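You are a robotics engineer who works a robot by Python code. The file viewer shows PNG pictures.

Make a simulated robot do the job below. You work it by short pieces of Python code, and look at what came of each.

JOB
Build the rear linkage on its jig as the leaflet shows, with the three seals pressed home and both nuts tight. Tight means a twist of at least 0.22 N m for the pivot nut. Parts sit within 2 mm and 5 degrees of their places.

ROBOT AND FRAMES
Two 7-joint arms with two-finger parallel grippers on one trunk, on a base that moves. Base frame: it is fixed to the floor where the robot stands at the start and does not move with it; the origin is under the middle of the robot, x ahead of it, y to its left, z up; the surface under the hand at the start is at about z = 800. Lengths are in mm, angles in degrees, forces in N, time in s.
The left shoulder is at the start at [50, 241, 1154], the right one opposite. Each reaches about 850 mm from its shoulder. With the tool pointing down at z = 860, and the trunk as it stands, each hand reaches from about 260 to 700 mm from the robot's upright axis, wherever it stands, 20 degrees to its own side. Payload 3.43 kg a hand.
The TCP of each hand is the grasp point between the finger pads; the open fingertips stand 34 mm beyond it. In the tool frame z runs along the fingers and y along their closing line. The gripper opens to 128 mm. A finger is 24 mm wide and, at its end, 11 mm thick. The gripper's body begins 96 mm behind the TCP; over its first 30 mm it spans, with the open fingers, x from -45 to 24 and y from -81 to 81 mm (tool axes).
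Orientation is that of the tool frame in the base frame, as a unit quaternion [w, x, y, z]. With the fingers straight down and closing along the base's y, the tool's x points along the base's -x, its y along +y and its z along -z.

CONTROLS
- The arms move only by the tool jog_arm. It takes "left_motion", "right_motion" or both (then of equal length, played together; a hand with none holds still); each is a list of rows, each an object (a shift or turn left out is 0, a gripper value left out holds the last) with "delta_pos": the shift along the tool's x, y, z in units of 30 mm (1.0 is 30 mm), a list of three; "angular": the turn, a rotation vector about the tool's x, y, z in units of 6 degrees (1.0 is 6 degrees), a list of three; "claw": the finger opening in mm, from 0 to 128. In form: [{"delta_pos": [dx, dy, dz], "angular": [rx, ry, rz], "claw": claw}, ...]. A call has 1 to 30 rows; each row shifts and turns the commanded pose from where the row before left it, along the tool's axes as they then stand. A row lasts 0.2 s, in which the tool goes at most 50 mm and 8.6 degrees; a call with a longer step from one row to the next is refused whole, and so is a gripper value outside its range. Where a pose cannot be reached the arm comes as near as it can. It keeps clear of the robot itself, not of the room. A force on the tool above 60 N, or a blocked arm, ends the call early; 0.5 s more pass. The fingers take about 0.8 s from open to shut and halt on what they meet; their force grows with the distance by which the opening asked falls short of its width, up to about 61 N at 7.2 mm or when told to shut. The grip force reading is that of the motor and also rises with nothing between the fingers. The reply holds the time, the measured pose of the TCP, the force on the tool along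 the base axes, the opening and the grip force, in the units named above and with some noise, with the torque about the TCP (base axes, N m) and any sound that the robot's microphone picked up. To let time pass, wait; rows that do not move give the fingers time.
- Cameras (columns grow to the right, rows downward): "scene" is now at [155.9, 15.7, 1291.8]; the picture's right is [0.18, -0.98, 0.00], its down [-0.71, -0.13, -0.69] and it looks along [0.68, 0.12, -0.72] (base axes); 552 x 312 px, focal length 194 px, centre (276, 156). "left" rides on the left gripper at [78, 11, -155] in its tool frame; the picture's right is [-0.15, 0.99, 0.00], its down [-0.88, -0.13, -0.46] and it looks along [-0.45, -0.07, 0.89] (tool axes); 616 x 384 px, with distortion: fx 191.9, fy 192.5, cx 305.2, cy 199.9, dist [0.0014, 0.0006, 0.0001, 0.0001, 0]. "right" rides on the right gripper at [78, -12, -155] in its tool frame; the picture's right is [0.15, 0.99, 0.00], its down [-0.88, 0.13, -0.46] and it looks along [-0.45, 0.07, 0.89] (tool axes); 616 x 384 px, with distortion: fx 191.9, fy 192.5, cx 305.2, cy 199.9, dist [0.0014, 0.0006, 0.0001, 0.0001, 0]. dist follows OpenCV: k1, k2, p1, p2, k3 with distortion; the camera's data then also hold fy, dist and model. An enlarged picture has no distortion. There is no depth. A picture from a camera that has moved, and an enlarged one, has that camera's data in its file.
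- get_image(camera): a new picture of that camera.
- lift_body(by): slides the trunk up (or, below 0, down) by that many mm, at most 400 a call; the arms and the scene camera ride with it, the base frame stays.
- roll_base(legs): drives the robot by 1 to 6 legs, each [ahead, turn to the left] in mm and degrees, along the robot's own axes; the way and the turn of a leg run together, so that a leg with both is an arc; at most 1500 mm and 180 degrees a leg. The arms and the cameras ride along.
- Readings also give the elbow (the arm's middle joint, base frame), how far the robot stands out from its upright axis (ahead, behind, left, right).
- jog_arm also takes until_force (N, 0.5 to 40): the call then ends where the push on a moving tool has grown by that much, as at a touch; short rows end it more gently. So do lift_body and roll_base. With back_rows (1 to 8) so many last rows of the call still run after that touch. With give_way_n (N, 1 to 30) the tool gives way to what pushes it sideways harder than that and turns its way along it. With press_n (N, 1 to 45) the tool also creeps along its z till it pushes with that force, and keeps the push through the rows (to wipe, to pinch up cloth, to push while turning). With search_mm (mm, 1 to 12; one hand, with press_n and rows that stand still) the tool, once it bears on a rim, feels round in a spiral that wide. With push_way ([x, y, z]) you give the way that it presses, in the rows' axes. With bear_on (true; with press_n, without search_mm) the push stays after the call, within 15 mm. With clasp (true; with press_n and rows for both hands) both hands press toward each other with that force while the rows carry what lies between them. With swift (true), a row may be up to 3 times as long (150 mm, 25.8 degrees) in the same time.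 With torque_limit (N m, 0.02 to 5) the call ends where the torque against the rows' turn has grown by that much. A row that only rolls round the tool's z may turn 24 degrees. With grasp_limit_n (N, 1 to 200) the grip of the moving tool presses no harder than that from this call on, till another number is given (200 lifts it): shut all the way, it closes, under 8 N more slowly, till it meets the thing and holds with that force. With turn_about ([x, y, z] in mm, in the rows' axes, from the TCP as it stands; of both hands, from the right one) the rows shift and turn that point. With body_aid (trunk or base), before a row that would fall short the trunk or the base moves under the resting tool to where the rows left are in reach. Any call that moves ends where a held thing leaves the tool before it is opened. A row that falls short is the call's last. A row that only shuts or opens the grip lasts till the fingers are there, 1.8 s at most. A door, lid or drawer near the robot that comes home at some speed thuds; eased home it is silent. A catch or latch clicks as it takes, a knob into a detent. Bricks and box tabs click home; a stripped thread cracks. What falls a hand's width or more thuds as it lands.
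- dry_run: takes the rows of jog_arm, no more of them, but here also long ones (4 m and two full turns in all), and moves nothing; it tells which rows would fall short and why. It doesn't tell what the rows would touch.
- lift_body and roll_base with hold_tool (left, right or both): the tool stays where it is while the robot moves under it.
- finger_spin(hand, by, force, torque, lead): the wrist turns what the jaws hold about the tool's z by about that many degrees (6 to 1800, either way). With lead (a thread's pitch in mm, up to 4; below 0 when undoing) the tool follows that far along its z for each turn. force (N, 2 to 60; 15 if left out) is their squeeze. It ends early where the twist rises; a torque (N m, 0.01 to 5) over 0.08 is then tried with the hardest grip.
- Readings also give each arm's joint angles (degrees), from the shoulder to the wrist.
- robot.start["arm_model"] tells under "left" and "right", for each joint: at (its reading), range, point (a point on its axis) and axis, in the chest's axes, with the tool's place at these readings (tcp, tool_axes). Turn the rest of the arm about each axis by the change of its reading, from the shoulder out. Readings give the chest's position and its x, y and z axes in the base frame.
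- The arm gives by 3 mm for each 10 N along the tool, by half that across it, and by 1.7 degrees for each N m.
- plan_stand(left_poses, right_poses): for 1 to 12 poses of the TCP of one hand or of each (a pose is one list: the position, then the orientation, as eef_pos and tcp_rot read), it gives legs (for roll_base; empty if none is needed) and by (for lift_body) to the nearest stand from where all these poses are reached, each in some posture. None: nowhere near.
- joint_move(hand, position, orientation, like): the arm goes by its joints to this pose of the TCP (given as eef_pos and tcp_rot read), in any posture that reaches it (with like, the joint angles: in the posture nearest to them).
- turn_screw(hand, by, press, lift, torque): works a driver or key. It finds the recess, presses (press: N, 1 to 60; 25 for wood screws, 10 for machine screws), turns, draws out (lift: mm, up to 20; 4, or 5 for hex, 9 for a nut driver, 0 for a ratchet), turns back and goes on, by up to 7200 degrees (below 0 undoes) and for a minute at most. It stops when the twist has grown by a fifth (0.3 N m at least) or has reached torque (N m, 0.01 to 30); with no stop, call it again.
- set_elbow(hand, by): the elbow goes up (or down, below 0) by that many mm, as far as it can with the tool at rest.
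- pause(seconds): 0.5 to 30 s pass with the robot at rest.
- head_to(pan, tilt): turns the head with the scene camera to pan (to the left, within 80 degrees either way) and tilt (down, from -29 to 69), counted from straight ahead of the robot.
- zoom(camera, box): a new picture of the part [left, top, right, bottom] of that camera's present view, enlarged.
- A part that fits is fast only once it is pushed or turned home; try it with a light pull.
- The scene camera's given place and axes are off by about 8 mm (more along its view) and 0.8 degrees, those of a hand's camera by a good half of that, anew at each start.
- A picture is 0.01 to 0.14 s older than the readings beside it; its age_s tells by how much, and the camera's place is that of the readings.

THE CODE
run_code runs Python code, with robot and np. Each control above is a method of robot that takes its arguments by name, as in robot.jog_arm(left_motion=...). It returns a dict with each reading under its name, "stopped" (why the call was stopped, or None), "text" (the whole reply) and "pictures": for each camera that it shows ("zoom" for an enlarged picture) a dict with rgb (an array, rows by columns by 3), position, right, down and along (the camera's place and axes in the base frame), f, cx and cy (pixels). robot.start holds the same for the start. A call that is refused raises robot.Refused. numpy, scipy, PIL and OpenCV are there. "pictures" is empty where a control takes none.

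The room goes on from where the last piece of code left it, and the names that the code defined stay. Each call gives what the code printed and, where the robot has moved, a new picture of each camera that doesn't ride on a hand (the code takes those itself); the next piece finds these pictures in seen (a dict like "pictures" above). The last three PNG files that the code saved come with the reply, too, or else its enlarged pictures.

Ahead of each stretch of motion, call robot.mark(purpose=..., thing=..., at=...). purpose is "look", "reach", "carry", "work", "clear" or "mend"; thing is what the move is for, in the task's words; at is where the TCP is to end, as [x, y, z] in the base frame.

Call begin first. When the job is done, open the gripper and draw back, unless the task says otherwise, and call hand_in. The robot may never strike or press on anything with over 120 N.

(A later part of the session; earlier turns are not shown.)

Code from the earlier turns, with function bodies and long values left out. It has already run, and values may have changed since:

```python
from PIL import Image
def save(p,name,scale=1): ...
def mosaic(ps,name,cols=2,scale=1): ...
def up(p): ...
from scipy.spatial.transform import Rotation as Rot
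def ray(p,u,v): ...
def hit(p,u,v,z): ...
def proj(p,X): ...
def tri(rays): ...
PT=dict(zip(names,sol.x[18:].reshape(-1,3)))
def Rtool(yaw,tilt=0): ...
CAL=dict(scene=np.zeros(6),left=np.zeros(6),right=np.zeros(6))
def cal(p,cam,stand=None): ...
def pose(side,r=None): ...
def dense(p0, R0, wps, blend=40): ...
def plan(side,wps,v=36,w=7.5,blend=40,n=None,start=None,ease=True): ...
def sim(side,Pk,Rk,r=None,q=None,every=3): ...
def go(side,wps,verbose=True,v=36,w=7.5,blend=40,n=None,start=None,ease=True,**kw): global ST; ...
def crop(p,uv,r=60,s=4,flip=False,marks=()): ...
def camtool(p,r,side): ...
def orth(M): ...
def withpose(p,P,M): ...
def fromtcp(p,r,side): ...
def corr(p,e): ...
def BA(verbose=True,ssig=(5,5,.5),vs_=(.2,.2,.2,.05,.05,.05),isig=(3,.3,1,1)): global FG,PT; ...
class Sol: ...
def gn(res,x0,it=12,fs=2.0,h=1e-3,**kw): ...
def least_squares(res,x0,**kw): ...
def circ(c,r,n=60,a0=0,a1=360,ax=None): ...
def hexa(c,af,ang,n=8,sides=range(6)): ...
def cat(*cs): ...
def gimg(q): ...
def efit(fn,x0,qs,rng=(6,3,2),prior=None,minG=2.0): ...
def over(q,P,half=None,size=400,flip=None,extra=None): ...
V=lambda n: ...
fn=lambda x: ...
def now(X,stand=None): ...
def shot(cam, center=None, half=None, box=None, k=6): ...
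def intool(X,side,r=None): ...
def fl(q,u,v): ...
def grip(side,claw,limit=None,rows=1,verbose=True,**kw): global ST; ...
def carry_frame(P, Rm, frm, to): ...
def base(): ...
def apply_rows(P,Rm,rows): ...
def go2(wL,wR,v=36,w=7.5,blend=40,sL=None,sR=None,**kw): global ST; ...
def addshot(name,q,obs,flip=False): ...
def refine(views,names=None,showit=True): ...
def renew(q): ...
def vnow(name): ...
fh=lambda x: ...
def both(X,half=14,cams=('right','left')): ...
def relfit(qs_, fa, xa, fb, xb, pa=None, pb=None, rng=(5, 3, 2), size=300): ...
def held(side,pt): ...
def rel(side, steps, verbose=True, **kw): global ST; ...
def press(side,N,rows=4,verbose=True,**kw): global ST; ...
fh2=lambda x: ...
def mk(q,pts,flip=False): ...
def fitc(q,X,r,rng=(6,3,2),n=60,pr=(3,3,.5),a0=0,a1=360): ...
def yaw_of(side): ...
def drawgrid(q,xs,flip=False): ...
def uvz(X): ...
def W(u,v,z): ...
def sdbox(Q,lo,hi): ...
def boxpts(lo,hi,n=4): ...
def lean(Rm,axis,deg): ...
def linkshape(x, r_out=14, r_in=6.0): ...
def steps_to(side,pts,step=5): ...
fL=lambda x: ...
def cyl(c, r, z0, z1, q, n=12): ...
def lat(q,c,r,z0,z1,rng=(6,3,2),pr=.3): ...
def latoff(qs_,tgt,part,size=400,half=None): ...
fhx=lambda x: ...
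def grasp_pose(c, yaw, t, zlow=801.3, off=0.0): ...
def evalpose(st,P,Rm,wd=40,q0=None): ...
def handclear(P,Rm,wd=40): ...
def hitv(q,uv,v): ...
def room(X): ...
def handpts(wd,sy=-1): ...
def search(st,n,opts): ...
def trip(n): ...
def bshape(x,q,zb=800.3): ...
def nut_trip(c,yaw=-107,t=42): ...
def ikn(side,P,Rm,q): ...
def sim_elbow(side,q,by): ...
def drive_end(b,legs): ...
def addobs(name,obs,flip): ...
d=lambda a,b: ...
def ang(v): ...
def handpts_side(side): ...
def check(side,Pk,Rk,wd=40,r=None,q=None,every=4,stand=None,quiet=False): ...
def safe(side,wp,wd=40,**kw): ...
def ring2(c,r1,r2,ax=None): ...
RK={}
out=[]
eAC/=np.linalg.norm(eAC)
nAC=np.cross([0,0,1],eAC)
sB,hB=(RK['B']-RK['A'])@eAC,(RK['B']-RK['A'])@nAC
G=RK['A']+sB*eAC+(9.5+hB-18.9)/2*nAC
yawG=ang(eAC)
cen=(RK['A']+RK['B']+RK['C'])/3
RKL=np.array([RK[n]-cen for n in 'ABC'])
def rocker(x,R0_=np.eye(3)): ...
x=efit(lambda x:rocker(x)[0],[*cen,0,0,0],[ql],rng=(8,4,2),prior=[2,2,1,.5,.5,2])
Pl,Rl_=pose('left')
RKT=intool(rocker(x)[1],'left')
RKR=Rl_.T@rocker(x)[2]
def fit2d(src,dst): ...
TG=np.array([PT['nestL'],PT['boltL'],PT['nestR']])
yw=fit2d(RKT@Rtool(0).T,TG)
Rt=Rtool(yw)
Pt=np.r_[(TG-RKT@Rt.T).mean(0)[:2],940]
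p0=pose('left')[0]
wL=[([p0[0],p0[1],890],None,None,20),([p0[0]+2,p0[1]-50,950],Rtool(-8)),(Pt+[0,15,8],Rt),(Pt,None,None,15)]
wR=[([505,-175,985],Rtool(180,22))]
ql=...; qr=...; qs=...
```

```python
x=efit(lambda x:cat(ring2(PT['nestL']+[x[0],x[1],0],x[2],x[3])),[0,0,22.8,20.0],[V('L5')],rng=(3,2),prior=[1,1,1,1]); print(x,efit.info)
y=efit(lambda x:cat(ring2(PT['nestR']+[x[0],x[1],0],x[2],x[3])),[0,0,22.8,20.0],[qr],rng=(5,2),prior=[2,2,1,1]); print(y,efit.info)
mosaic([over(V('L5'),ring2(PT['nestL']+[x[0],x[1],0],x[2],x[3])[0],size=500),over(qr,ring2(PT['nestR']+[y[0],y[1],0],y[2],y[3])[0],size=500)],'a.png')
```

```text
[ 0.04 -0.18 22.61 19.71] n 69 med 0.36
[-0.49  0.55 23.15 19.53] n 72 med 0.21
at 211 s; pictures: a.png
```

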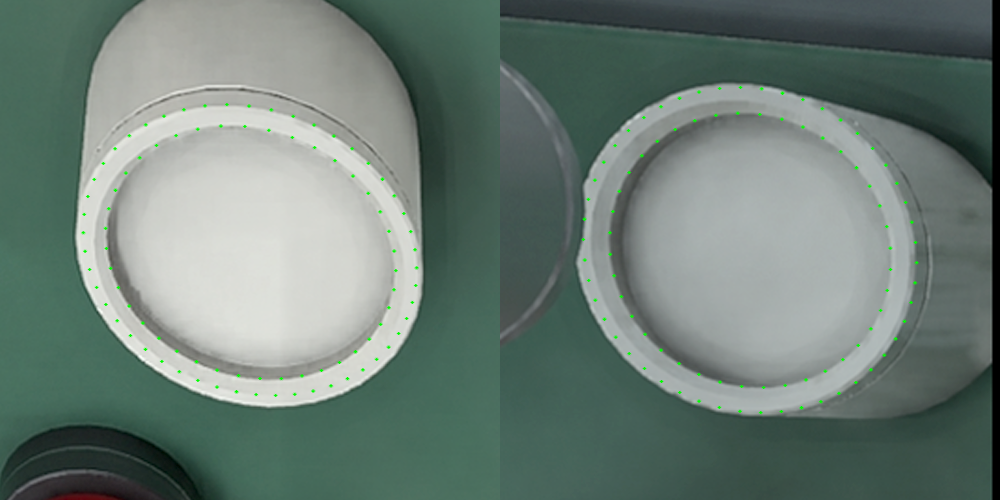

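```python
STAT=dict(nestL=lambda:circ(PT['nestL']-[0,0,.4],23.15,60),nestR=lambda:circ(PT['nestR']-[0,0,.4],23.15,60),
  gold=lambda:circ([453.6,80.85,833.8],12.45,40),sockL=lambda:circ(PT['hexL'],16.7,50),sockR=lambda:circ(PT['hexR'],16.7,50),spacer=lambda:circ([459.3,-43.9,868.6],9.8,40),
  **{n:(lambda n=n:circ(PT[n]-[0,0,.3],4.55,30)) for n in ('scFR','scFL','scRR','scRL')})
def inview(q,C,m=4):
    uv=proj(q,C[0]); H,W_=q['rgb'].shape[:2]; k=(uv[:,0]>m)&(uv[:,0]<W_-m)&(uv[:,1]>m)&(uv[:,1]<H-m); return C[0][k],C[1][k]
def register(q,names,rng=(8,4,2),pz=0.7,extra=()):
    C=inview(q,cat(*[STAT[n]() for n in names],*extra))
    x=efit(lambda x:(C[0]+x[:3],C[1]),[0,0,0],[q],rng=rng,prior=[2,2,pz]); print(q['cam'],'shift',x,efit.info)
    n=dict(q); n['position']=q['position']-x; n['chk']=C[0]; return n
ql2=register(ql,['nestL','nestR','gold','sockL','scFR','spacer'],rng=(10,5,2)); qr2=register(qr,['nestR','nestL','gold','scRL']); qs2=register(qs,['nestL','nestR','sockL','scFL'],rng=(4,2))
Pl,Rl_=pose('left'); cen=held('left',RKT.mean(0)); R00=Rl_@RKR
res_=[]
for qs_ in ([ql2],[qr2],[qs2],[ql2,qr2,qs2]):
    x=efit(lambda x:rocker(x,R00)[0],[*cen+[0,1.5,1],0,0,0],qs_,rng=(10,5,2),prior=[3,3,1.5,.3,.3,1]); P_=rocker(x,R00)[1]; print([q['cam'] for q in qs_],x[:3]-cen,x[3:],efit.info,(P_-TG)[:,:2].round(2).tolist(),P_[:,2])
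mosaic([over(q,rocker(x,R00)[0][0],size=600,extra=q['chk'],half=h_) for q,h_ in ((ql2,520),(qr2,560),(qs2,230))],'a.png',3)
```

```text
left shift [-0.53 -0.91  1.24] n 130 med 0.59
right shift [-0.41  0.61  0.42] n 104 med 0.55
scene shift [-1.91 -0.48  3.33] n 165 med 0.50
['left'] [ 0.59  0.99 -1.21] [-0.06  0.15 -0.01] n 251 med 0.44 [[0.13, -1.07], [-0.22, -0.97], [0.07, -0.77]] [923.31 922.9  923.74]
['right'] [ 0.74 -0.15  1.35] [0.07 0.86 0.19] n 245 med 0.38 [[0.08, -2.19], [-0.05, -2.24], [0.39, -1.8]] [925.93 925.87 925.81]
['scene'] [ 1.1   1.41 -1.11] [-0.03 -0.04 -0.18] n 219 med 0.37 [[0.81, -0.66], [0.26, -0.44], [0.42, -0.44]] [923.44 922.87 923.92]
['left', 'right', 'scene'] [ 0.51  1.45 -0.17] [ 0.36  0.56 -0.  ] n 662 med 0.52 [[0.04, -0.62], [-0.31, -0.52], [-0.01, -0.31]] [924.73 924.13 924.2 ]
at 211 s; pictures: a.png
```

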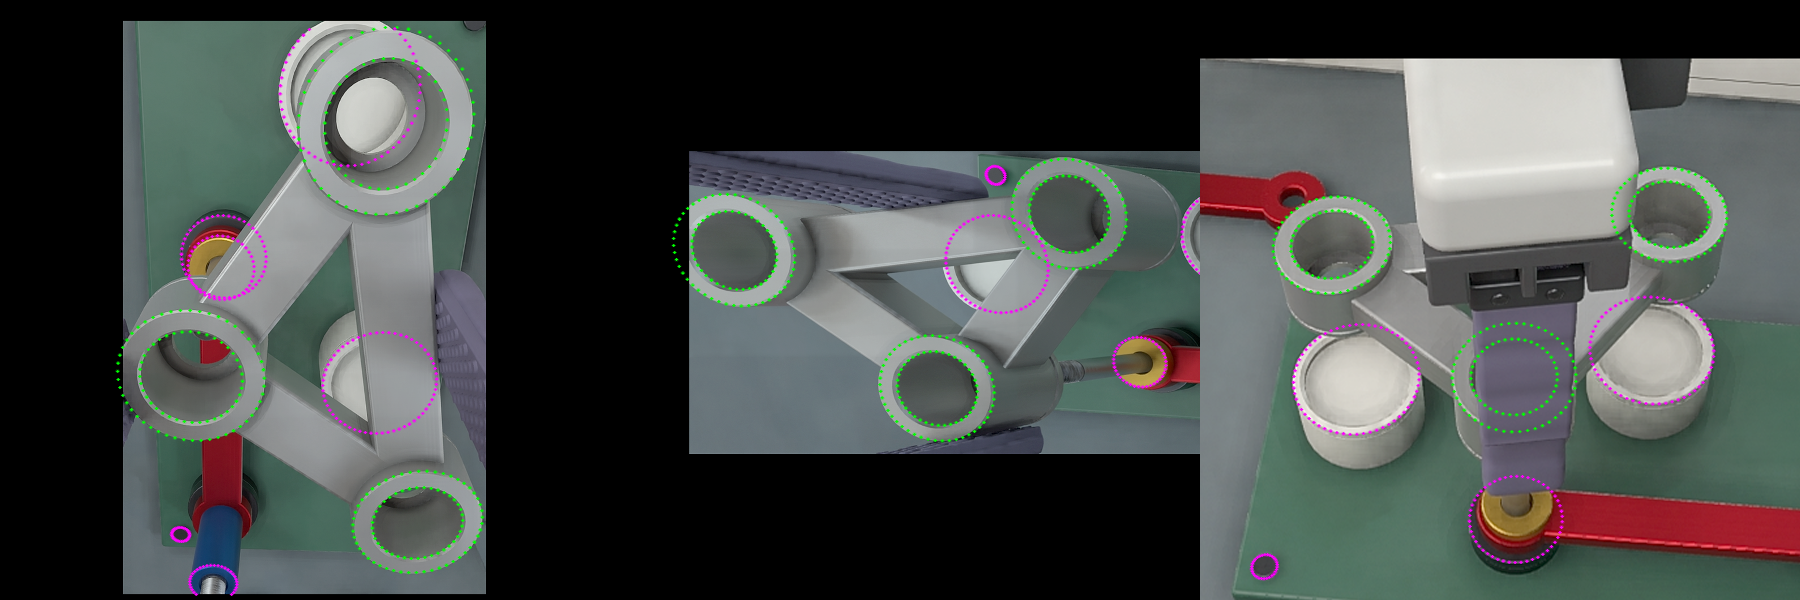

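```python
robot.mark(purpose='work',thing='rocker',at=[475.2,85,875])
rel('left',[(0,0.6,-4)]+[(0,0,-5)]*10+[(0,0,-3)]*7,until_force=8)
pts=list(TG*[1,1,0]+[0,0,850])+[PT['hexL']]
ql,qr,qs=[shot(c,pts,26) for c in ('left','right','scene')]
Image.fromarray(up(ql)).save('a.png');Image.fromarray(up(qr)).save('b.png');save(qs,'c.png',2)
```

```text
t 214.9 stopped: stopped in row 17 (left hand): the force on the tool changed by as much as was asked; the commanded pose now lies on the row's line, as far along as the tool got base [87.0, 25.3, 5.0] chest z 1188.4
  left [476.4  88.  874.5] yaw -75.9 z-axis [0.003, 0.0, -1.0] F [-1.6, 0.5, -1.8] T [-0.01, 0.04, 0.0] w 82.9 g 37.1 elb [402.7, 379.2, 1131.8] q [79.3, 18.8, -92.3, 102.9, 78.7, -86.8, 4.0]
  >> ["left joints allow a turn about the tool's z of: [170.0, -180.0]", 'stops so far: 2', "stopped in row 17 (left hand): the force on the tool changed by as much as was asked; the commanded pose now lies on the row's line, as far along as the tool got"]
   moved [  1.2   3.6 -63.4]
at 215 s; pictures: scene, a.png, b.png, c.png
```

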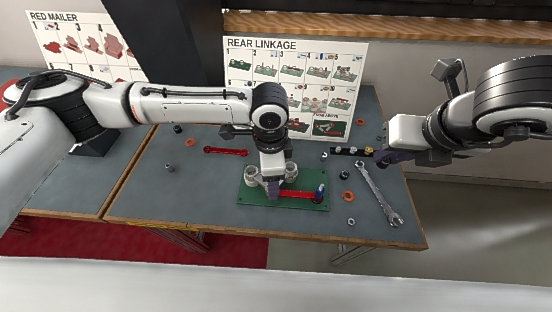

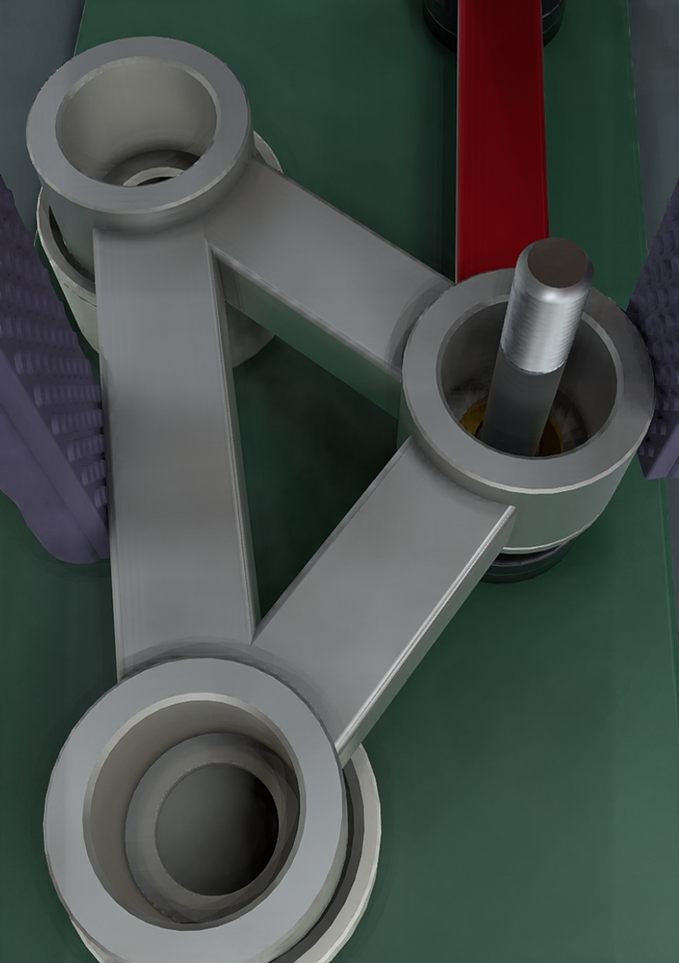

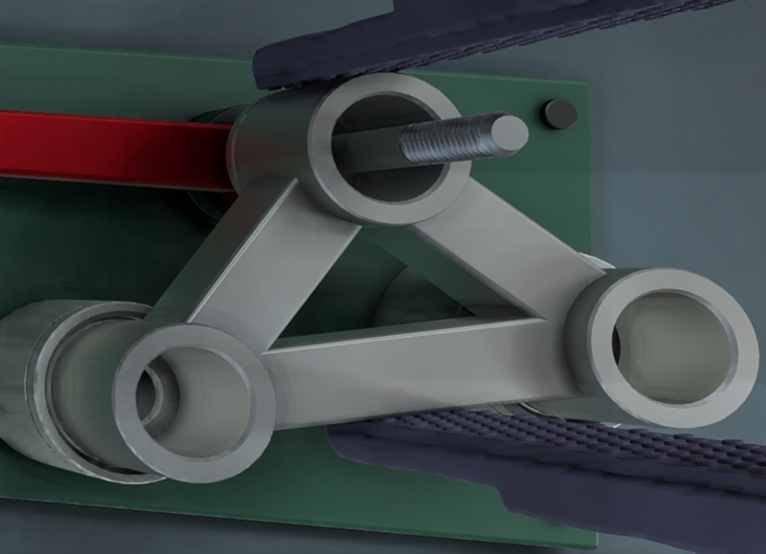

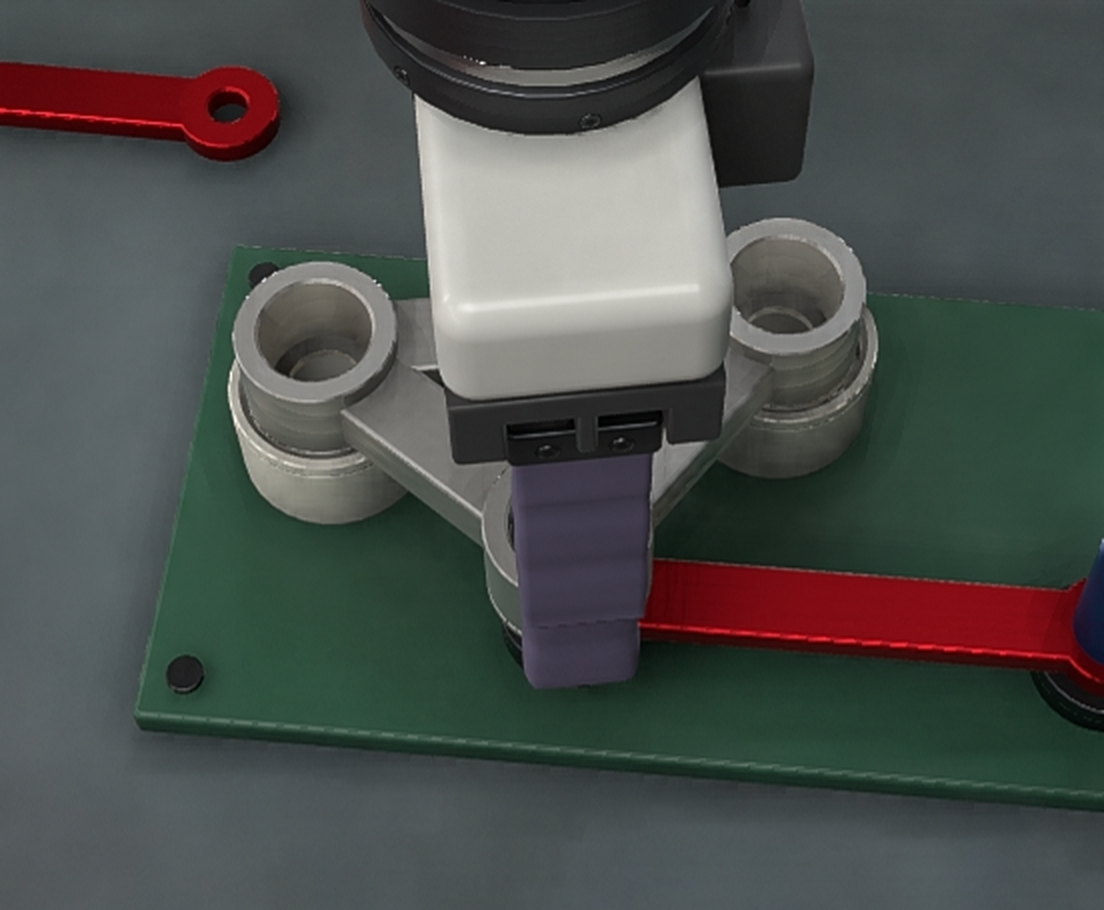

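```python
robot.mark(purpose='clear',thing='rocker',at=[476,88,935])
grip('left',98,verbose=False)
b1p=PT['bear'].copy(); b1p[2]=820.4
p0=pose('left')[0]
wL=[([p0[0],p0[1],940],None,None,25),([600,330,930],Rtool(-35),42),([b1p[0],b1p[1],905],Rtool(-10)),([b1p[0],b1p[1],872],None,None,20)]
if safe('left',wL,98,v=42,blend=25):
    robot.mark(purpose='reach',thing='first bearing',at=[b1p[0],b1p[1],845])
    go('left',wL,v=42,blend=25)
    qr,qs=[shot(c,pts+[PT['scFL'],PT['scRL']],22) for c in ('right','scene')]
    qr2=register(qr,['scFL','scRL','nestR','sockL'],extra=[circ(PT['boltL'],3.8,30)]); qs2=register(qs,['scFL','scRL','scFR','sockL','sockR','nestL','nestR'],rng=(4,2))
    cen=np.r_[TG.mean(0)[:2],861.5]
    for qs_ in ([qr2],[qs2],[qr2,qs2]):
        x=efit(lambda x:rocker(x,R00)[0],[*cen,0,0,0],qs_,rng=(6,3,2),prior=[2,2,1.5,.3,.3,1]); P_=rocker(x,R00)[1]; print([q['cam'] for q in qs_],x[3:],efit.info,(P_-TG)[:,:2].round(2).tolist(),P_[:,2])
    BO=dict(zip('ABC',P_))
    mosaic([over(q,rocker(x,R00)[0][0],size=800,extra=q['chk'],half=h_) for q,h_ in ((qr2,420),(qs2,230))],'a.png',2)
    ql=shot('left',[b1p],28); Image.fromarray(mk(ql,[b1p],True)).save('b.png')
```

```text
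near: {('body', 'col'): (-8.6, 15), ('wrist', 'col'): (-10.9, 15), ('fore', 'col'): (-5.3, 14), ('fing', 'col'): (17.3, 14)} q [ 80.  37. -86.  47.  85. -83.  -5.]
t 219.8 stopped: None base [86.9, 25.3, 5.0] chest z 1191.2
  left [658.5 456.6 872.4] yaw -10.3 z-axis [-0.004, 0.002, -1.0] F [1.1, 0.6, 0.1] T [0.0, 0.04, 0.01] w 42.2 g 0.0 elb [359.9, 458.6, 1147.7] q [79.7, 35.8, -85.0, 45.2, 84.6, -83.6, -5.9]
  >> ["left joints allow a turn about the tool's z of: [160.0, -170.0]", 'stops so far: 2']
   err [2.15 2.13 0.4 ] [ 0.13  0.22 -0.33]
right shift [-0.39 -0.51  0.79] n 148 med 0.67
scene shift [-1.42 -0.52  2.16] n 176 med 0.45
['right'] [0.02 1.02 0.18] n 253 med 0.26 [[0.12, -0.28], [-0.02, -0.31], [0.4, 0.11]] [862.21 862.31 862.1 ]
['scene'] [-0.08  0.21 -0.14] n 267 med 0.25 [[0.56, 0.55], [0.06, 0.73], [0.26, 0.78]] [861.35 861.02 861.81]
['right', 'scene'] [0.18 0.93 0.15] n 519 med 0.27 [[0.11, 0.34], [-0.07, 0.32], [0.34, 0.71]] [861.67 861.53 861.29]
at 220 s; pictures: scene, a.png, b.png
```

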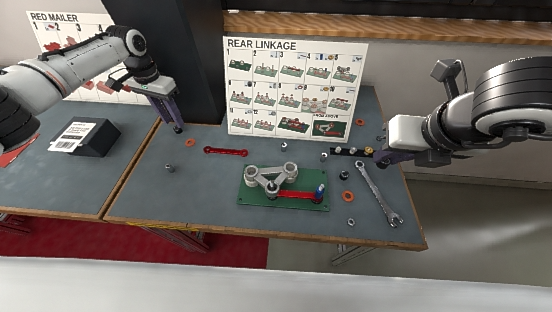

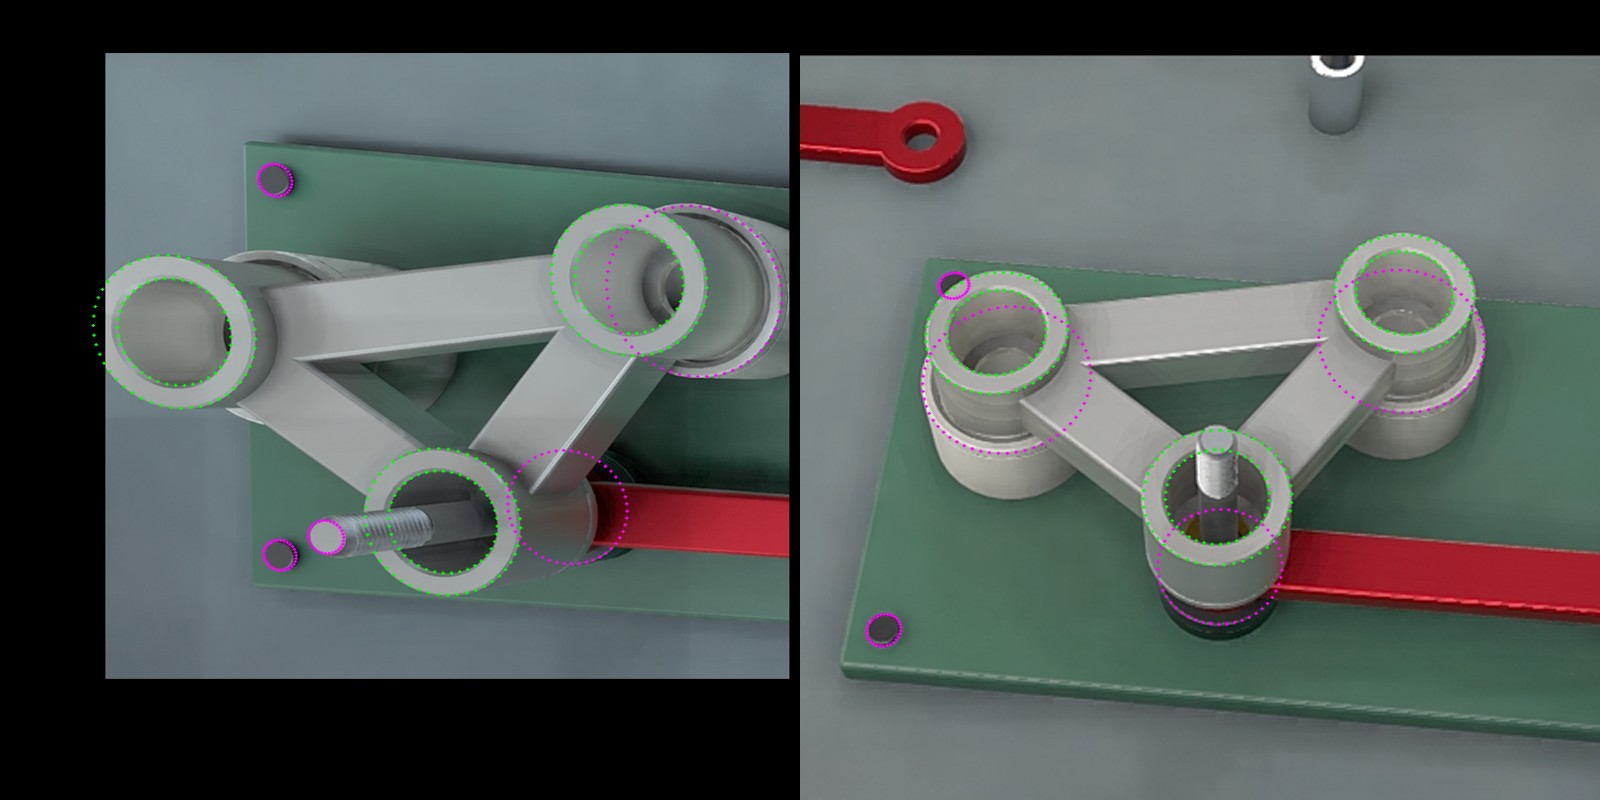

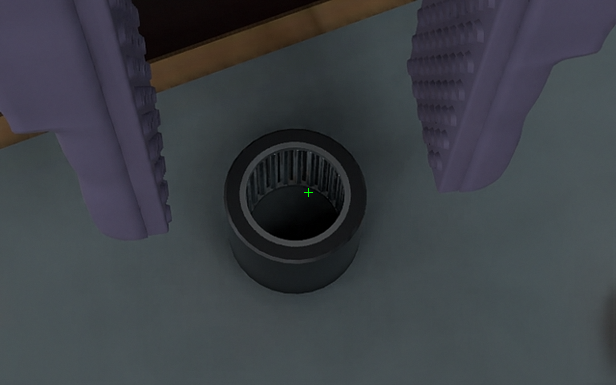

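```python
def vline(obs):
    rr=[]
    for q,uv in obs:
        o,d=ray(q,*uv); d=d*[1,1,0]; rr.append((o*[1,1,0],d/np.linalg.norm(d)))
    return tri(rr+[(np.zeros(3),np.array([1.,0,0]))][:0])
def vl2(obs):
    A=[];b=[]
    for q,uv in obs:
        o,d=ray(q,*uv); n=np.array([-d[1],d[0]]); n/=np.linalg.norm(n); A.append(n); b.append(n@o[:2])
    return np.linalg.lstsq(np.array(A),np.array(b),rcond=None)[0]
for nm,a_,b_ in (('edge1',(400,290),(562,150)),('edge2',(415,250),(590,130))):
    X=np.r_[vl2([(V('S0'),a_),(V('S1'),b_)]),0]; print(nm,X,uvz(X))
qa=shot('left',box=[0,100,616,384],k=2); qb=shot('scene',box=[90,0,260,150],k=5)
Image.fromarray((255*(up(qa)/255.)**0.5).astype('uint8')).save('a.png'); Image.fromarray((255*(qb['rgb']/255.)**0.5).astype('uint8')).save('b.png')
Image.fromarray((255*(V('S1')['rgb'][:450,350:1000]/255.)**0.5).astype('uint8')).save('c.png')
```

```text
edge1 [729.66 333.4    0.  ] [744.73 298.2    0.  ]
edge2 [744.4  325.73   0.  ] [759.09 289.84   0.  ]
at 220 s; pictures: a.png, b.png, c.png
```

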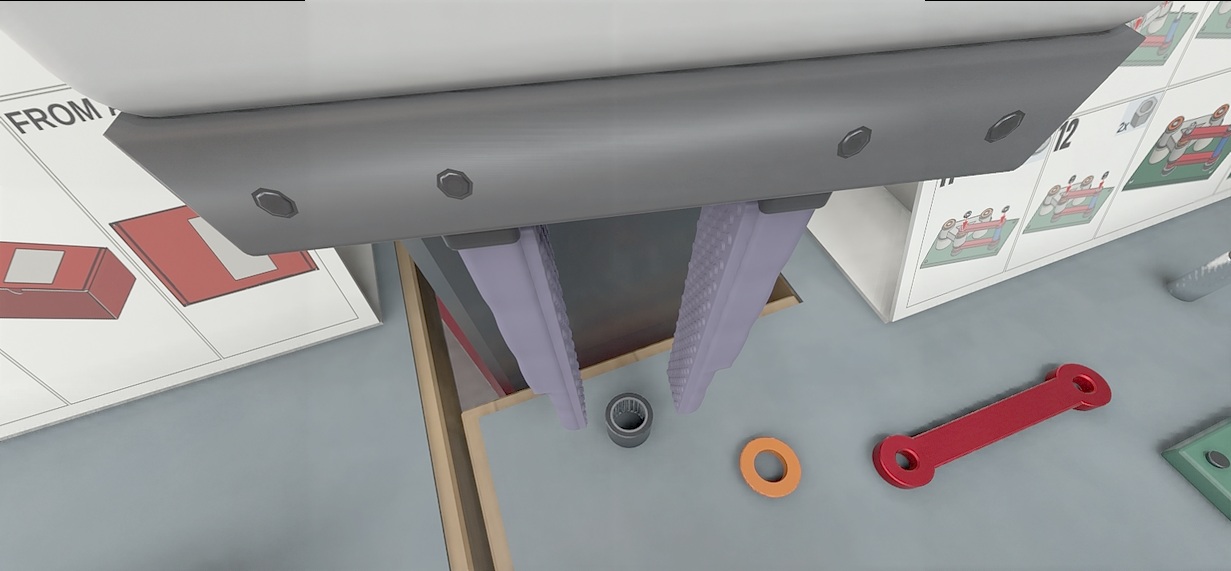

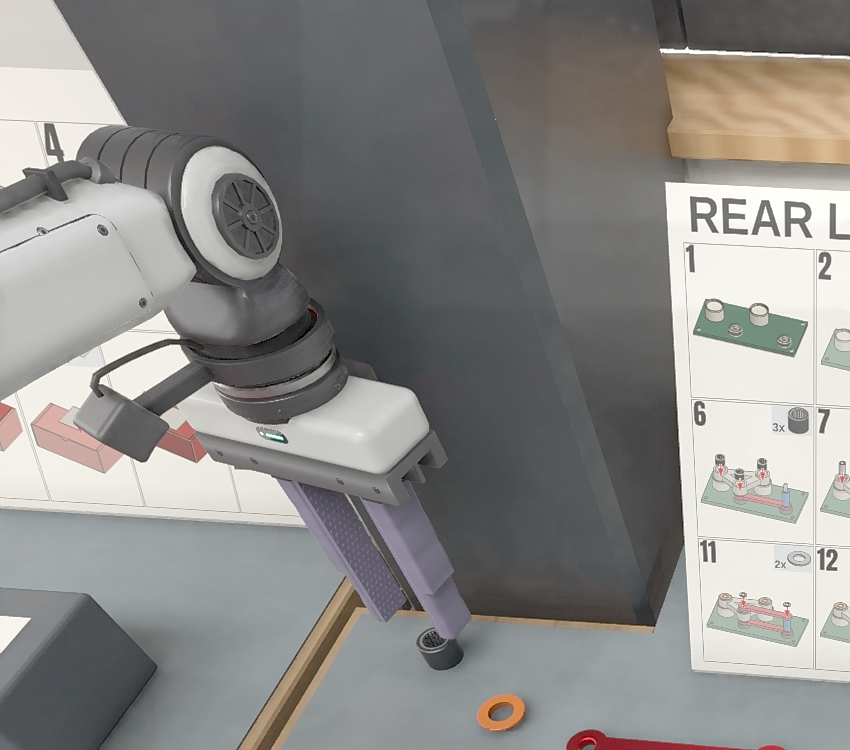

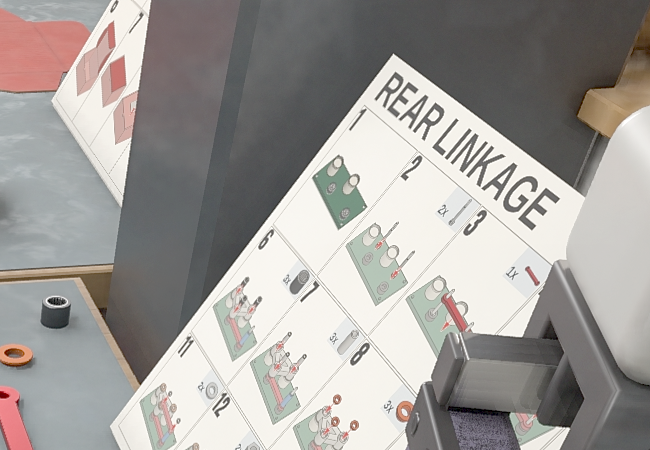

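```python
import inspect
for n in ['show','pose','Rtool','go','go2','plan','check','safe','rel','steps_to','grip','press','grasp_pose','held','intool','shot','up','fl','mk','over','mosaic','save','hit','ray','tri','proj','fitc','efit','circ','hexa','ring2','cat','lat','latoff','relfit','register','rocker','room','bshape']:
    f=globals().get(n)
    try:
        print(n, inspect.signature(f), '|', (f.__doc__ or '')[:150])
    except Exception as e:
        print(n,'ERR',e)
print(BO); print(PT); print(CAL)
print(pose('left'),pose('right'))
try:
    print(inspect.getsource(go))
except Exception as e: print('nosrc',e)
```

```text
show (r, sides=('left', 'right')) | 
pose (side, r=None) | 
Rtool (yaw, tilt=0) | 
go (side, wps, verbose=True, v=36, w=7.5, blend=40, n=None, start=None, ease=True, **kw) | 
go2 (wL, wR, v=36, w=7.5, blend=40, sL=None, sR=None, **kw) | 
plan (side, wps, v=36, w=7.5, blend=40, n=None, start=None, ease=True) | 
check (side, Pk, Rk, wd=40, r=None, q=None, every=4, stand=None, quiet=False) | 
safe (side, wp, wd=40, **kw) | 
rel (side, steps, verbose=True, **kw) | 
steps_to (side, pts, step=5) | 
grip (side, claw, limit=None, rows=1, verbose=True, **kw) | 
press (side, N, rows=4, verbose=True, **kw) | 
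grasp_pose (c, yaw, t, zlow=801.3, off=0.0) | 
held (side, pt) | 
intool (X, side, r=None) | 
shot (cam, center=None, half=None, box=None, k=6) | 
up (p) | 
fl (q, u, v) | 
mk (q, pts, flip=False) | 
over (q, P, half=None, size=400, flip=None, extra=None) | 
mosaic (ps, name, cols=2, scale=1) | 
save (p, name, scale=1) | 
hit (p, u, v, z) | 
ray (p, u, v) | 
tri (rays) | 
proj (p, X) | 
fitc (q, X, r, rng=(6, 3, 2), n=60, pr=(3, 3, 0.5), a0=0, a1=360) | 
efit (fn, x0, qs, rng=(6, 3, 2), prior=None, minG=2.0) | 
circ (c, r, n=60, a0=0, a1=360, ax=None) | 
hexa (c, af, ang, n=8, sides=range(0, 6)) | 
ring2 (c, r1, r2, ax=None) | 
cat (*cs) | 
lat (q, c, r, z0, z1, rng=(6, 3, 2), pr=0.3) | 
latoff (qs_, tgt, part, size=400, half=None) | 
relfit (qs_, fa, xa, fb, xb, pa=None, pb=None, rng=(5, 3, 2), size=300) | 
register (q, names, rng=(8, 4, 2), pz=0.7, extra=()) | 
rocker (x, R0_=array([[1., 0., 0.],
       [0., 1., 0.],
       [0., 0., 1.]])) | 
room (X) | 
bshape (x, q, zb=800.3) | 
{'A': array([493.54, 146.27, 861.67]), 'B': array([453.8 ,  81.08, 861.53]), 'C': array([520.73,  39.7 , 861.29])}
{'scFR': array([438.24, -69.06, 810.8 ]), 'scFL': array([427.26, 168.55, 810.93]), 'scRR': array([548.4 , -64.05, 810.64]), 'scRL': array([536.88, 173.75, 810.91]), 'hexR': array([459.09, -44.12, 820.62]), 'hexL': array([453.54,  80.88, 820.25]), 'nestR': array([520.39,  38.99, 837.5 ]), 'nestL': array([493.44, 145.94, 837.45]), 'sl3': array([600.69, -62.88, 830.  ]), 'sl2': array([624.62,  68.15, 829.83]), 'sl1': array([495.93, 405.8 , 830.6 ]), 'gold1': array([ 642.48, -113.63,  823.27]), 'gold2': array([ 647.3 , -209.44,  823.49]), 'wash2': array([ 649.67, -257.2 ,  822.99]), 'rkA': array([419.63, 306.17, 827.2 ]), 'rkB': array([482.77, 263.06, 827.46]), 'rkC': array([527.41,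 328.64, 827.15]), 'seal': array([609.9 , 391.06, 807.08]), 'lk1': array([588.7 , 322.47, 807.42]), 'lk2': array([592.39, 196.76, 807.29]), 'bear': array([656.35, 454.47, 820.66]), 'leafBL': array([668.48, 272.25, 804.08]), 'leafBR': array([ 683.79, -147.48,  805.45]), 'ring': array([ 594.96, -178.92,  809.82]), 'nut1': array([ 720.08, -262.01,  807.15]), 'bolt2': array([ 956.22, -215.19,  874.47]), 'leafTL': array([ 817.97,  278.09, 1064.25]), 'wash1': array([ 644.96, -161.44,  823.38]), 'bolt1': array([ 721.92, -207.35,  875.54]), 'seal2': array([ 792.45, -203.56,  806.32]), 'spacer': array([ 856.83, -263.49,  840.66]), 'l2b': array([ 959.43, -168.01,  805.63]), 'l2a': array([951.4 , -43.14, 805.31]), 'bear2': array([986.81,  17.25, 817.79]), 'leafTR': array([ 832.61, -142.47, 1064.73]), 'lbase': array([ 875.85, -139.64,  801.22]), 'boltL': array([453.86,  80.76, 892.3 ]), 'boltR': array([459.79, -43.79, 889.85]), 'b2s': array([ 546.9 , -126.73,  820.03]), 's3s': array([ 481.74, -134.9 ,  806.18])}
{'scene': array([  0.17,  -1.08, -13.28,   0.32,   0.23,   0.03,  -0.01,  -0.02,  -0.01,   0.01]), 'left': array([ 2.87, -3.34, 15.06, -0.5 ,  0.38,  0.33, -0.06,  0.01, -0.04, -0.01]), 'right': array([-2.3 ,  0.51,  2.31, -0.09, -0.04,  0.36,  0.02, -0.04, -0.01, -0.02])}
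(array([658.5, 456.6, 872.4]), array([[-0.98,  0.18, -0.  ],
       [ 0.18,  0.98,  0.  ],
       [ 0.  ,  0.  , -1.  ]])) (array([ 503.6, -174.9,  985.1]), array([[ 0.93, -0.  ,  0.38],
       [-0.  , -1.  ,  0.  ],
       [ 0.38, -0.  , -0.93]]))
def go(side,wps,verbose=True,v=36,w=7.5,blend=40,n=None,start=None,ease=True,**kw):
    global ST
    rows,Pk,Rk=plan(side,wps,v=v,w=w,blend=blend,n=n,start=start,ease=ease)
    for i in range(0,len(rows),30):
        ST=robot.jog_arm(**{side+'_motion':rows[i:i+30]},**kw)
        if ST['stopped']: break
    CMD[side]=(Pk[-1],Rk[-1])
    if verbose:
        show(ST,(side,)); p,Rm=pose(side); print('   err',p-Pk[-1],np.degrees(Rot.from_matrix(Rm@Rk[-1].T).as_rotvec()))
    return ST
at 220 s; pictures: none, as the robot has not moved
```

```python
p=robot.get_image(camera='scene')['pictures']['scene']; save(p,'a.png',2)
p=robot.get_image(camera='left')['pictures']['left']; Image.fromarray(up(p)).resize((1232,768)).save('b.png')
q=shot('left',[[656.2,454.5,820],[656.2,454.5,800]],half=25); Image.fromarray(up(q)).save('c.png')
```

```text
at 220 s; pictures: a.png, b.png, c.png
```

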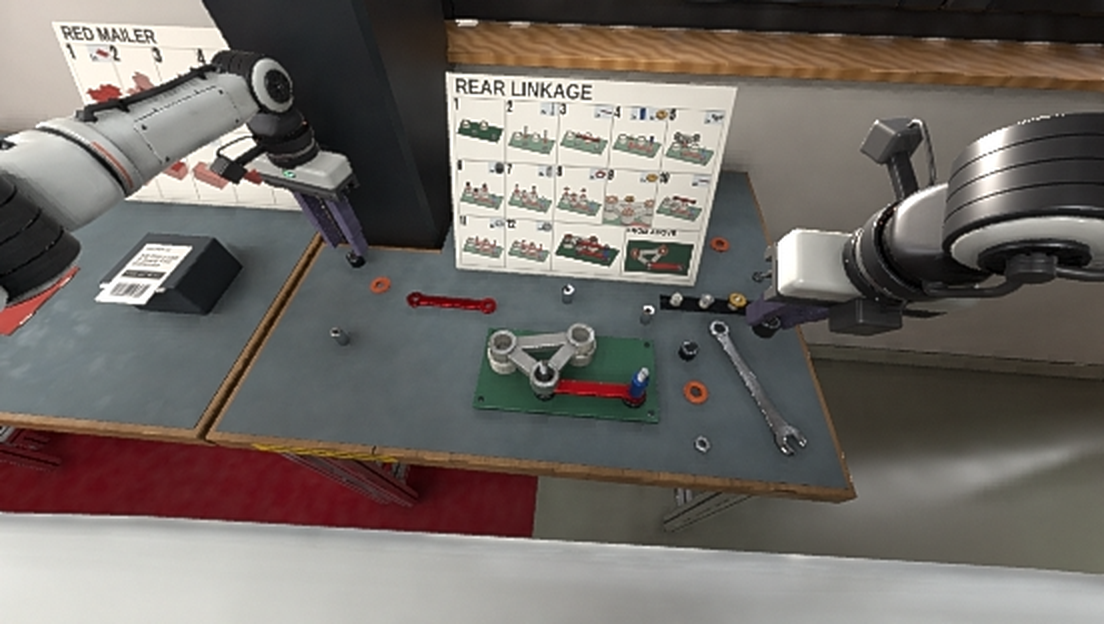

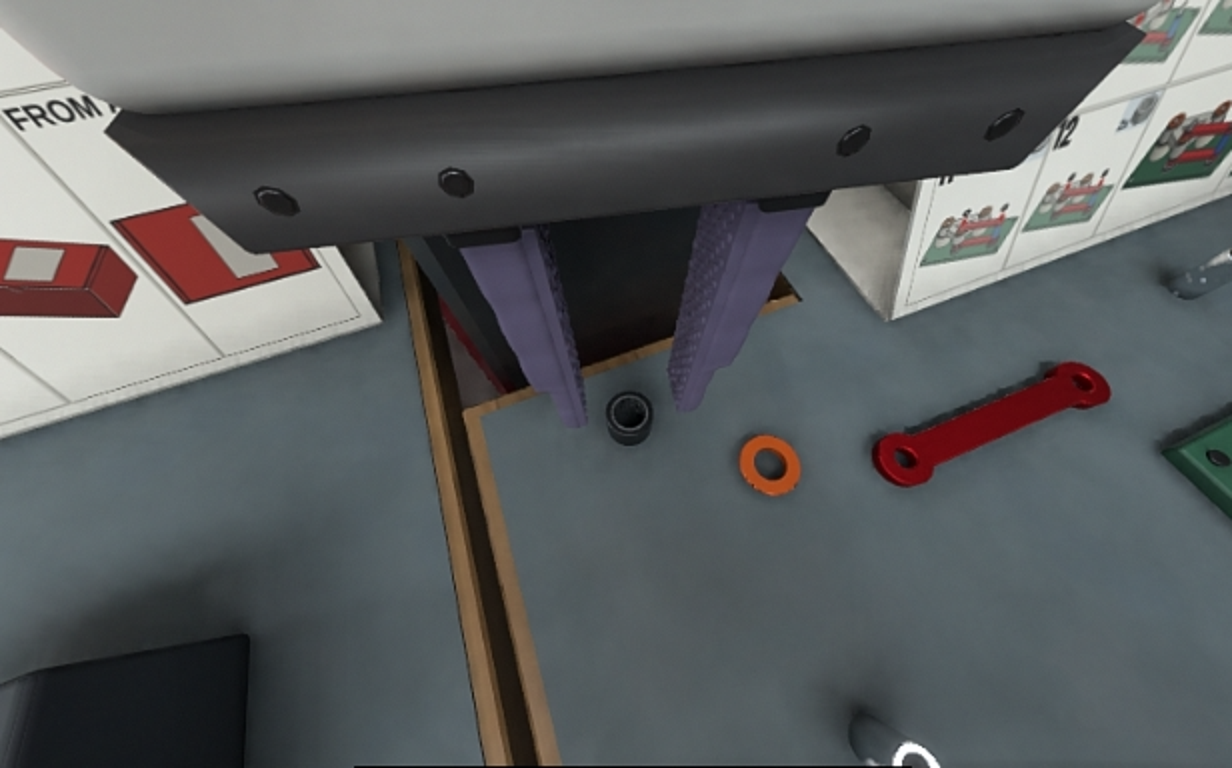

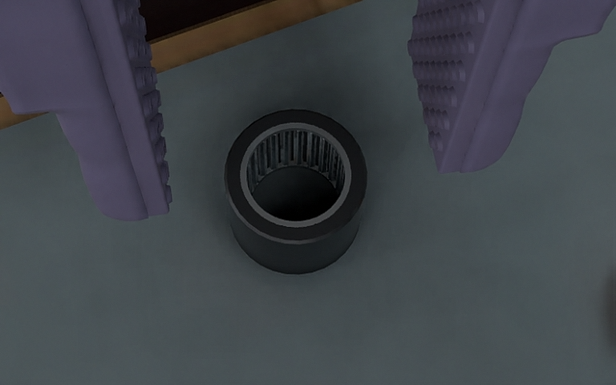

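```python
src=inspect.getsource(room).replace('[720,278,0]','[743,278,0]'); exec(src)
def safe(side,wp,wd=40,**kw):
    rows,Pk,Rk=plan(side,wp,**kw); check(side,Pk,Rk,wd=wd,quiet=True); d=robot.dry_run(**{side+'_motion':rows[:30]})['text']
    print('  dry:',d,len(rows))
    return d=='every row is in reach'
X=hit(q,*fl(q,296,176),820.4); print(X)
x=efit(lambda x:bshape([x[0],x[1],820.4,x[2],x[3]],q),[X[0],X[1],12.8,9.9],[q],rng=(5,3,2),prior=[3,3,.5,.5]); print(x,efit.info)
B1=np.array([x[0],x[1],820.4]); print(intool(B1,'left'))
Image.fromarray(over(q,bshape([x[0],x[1],820.4,x[2],x[3]],q)[0])[::-1,::-1]).save('a.png')
z=robot.zoom(camera='scene',box=[226,76,300,116])['pictures']['zoom']
z2=robot.zoom(camera='scene',box=[284,76,362,118])['pictures']['zoom']
z3=robot.zoom(camera='scene',box=[226,102,300,142])['pictures']['zoom']
z4=robot.zoom(camera='scene',box=[276,104,354,146])['pictures']['zoom']
mosaic([z,z2,z3,z4],'b.png',2,1.5)
```

```text
[656.4  456.75 820.4 ]
[656.89 456.72  12.61   9.88] n 120 med 0.04
[ 1.39 -0.25 52.01]
at 220 s; pictures: a.png, b.png
```

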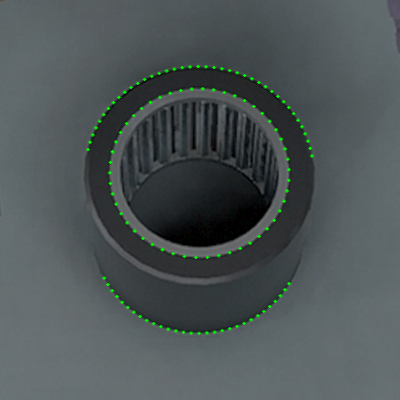

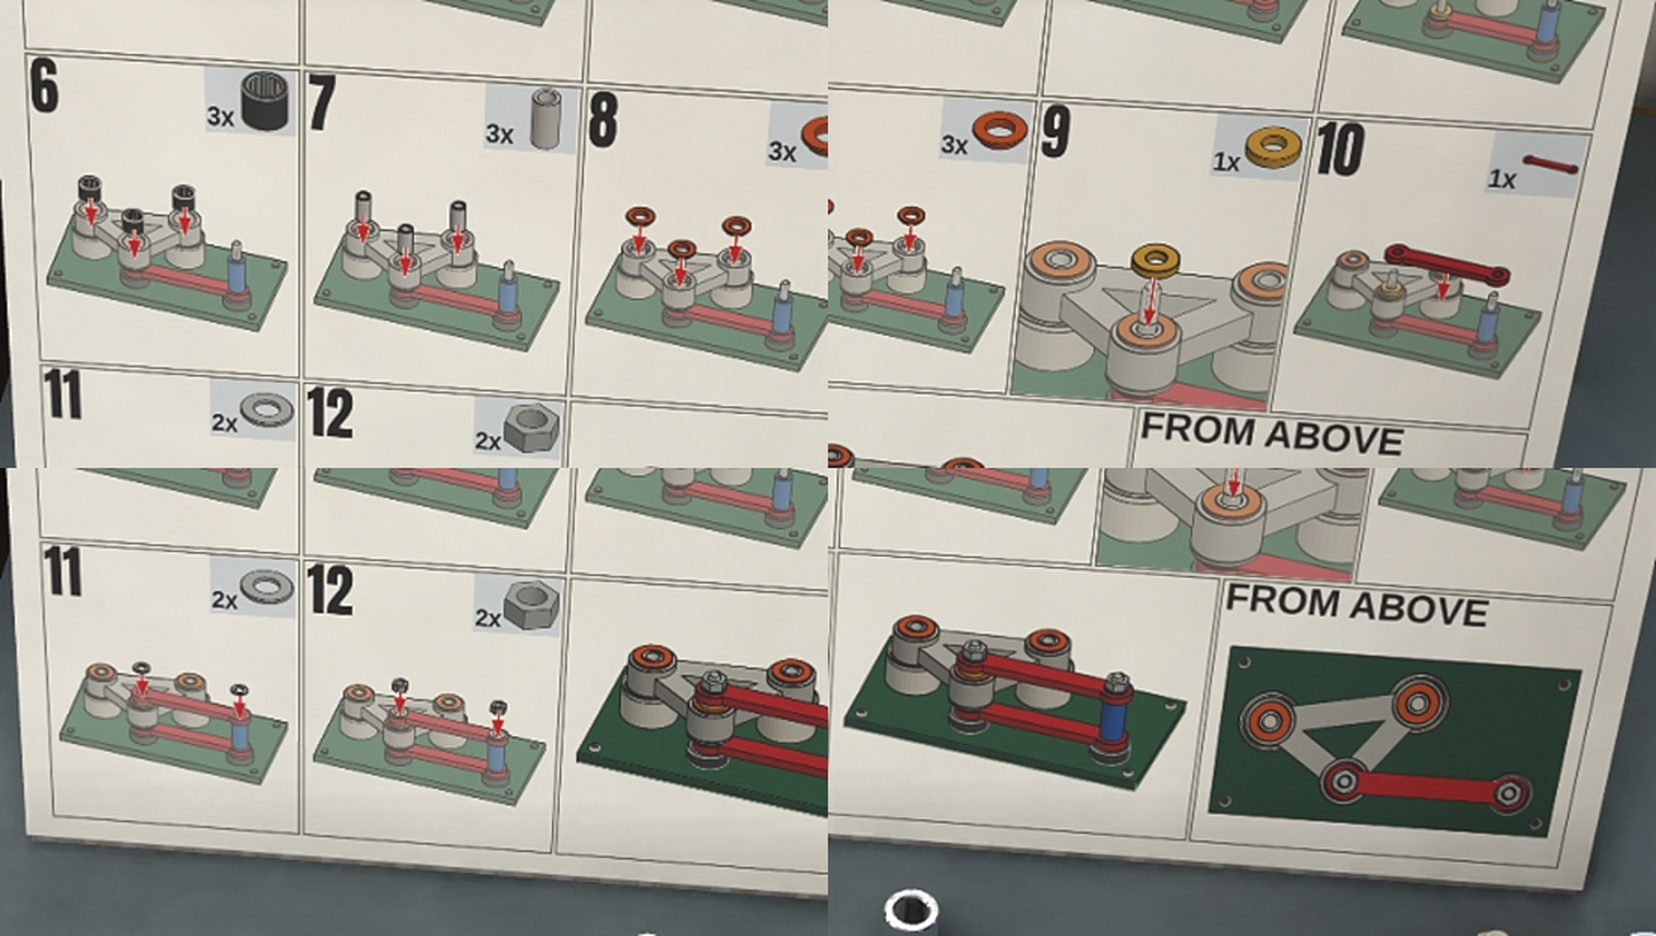

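```python
robot.mark(purpose='reach',thing='bearing',at=[657,456.7,845.5])
go('left',[([657.0,456.7,845.5],Rtool(-10.3),None,14)])
grip('left',0,22)
q=shot('left',[B1,B1-[0,0,20]],half=25)
x=efit(lambda x:circ([x[0],x[1],820.4],x[2],50),[B1[0],B1[1],9.9],[q],rng=(5,3,2),prior=[3,3,.5]); print(x,efit.info)
b1t=intool([x[0],x[1],820.4],'left'); print(b1t)
Image.fromarray(over(q,circ([x[0],x[1],820.4],x[2],50)[0],half=130)[::-1,::-1]).save('a.png')
```

```text
t 220.9 stopped: None base [86.9, 25.3, 5.0] chest z 1191.2
  left [655.7 455.1 845.3] yaw -10.3 z-axis [-0.004, 0.002, -1.0] F [1.2, 0.7, 0.4] T [0.0, 0.02, 0.02] w 42.2 g 0.1 elb [356.2, 455.4, 1130.8] q [76.8, 35.0, -84.6, 43.7, 84.0, -80.9, -6.5]
  >> ["left joints allow a turn about the tool's z of: [160.0, -180.0]", 'stops so far: 2']
   err [-1.3 -1.6 -0.2] [ 0.13  0.22 -0.03]
t 222.9 stopped: None base [86.9, 25.3, 5.0] chest z 1191.2
  left [655.8 455.3 845.8] yaw -9.9 z-axis [0.002, -0.004, -1.0] F [0.0, 0.3, 0.5] T [0.0, -0.01, 0.01] w 24.8 g 17.7 elb [360.4, 455.7, 1132.1] q [76.7, 35.5, -84.3, 44.2, 84.1, -80.7, -6.2]
  >> ["left joints allow a turn about the tool's z of: [160.0, -180.0]", 'stops so far: 2']
[656.98 456.17   9.58] n 28 med 0.80
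[-0.95  1.16 25.4 ]
at 223 s; pictures: scene, a.png
```

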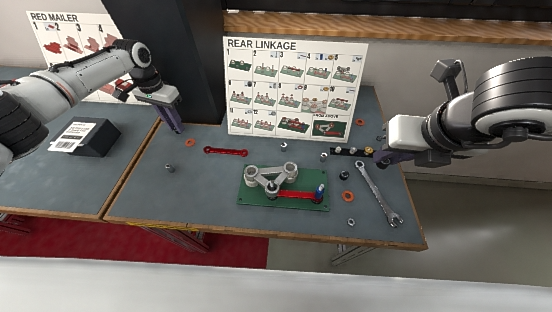

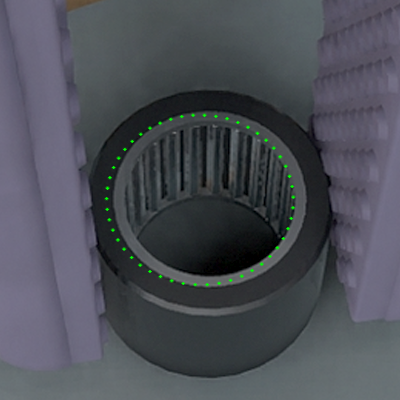

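```python
def fitheld(side,t0,r,q=None,ax=None,rng=(10,5,3,2),a0=0,a1=360,pr=.4,half=22):
    # circle held in the tool: t0 = first guess in tool frame; returns tool-frame centre at that depth
    X=held(side,t0); q=q or shot(side,[X],half=half)
    x=efit(lambda x:circ([x[0],x[1],X[2]],x[2],60,a0,a1,ax=ax),[X[0],X[1],r],[q],rng=rng,prior=[3,3,pr])
    C=np.array([x[0],x[1],X[2]]); t=intool(C,side); print('held',t,'r %.2f'%x[2],efit.info,'at',C)
    return t,over(q,circ(C,x[2],60,a0,a1,ax=ax)[0],half=130)[::-1,::-1]
b1t,im=fitheld('left',[-0.9,0.1,25.4],9.9); Image.fromarray(im).save('a.png')
YA=-30; RA=Rtool(YA)
tgt=np.array([BO['A'][0],BO['A'][1],861.5+20+6])-RA@b1t; print(tgt)
wp=[([650,450,880],None,None,25),([560,280,955],Rtool(-20),None),(tgt+[0,0,28],RA,None),(tgt,RA,None,14)]
safe('left',wp,wd=25)
```

```text
held [-1.59  0.26 25.4 ] r 9.35 n 50 med 0.41 at [657.45 455.18 820.4 ]
[492.04 146.84 912.9 ]
  near: {('fing', 'bench'): (27.3, 0), ('body', 'col'): (17.1, 0), ('wrist', 'col'): (15.0, 0), ('fore', 'col'): (20.6, 0)} q [ 81.  29. -87. 106.  82. -91.  42.]
  dry: every row is in reach 15
at 223 s; pictures: scene, a.png
```

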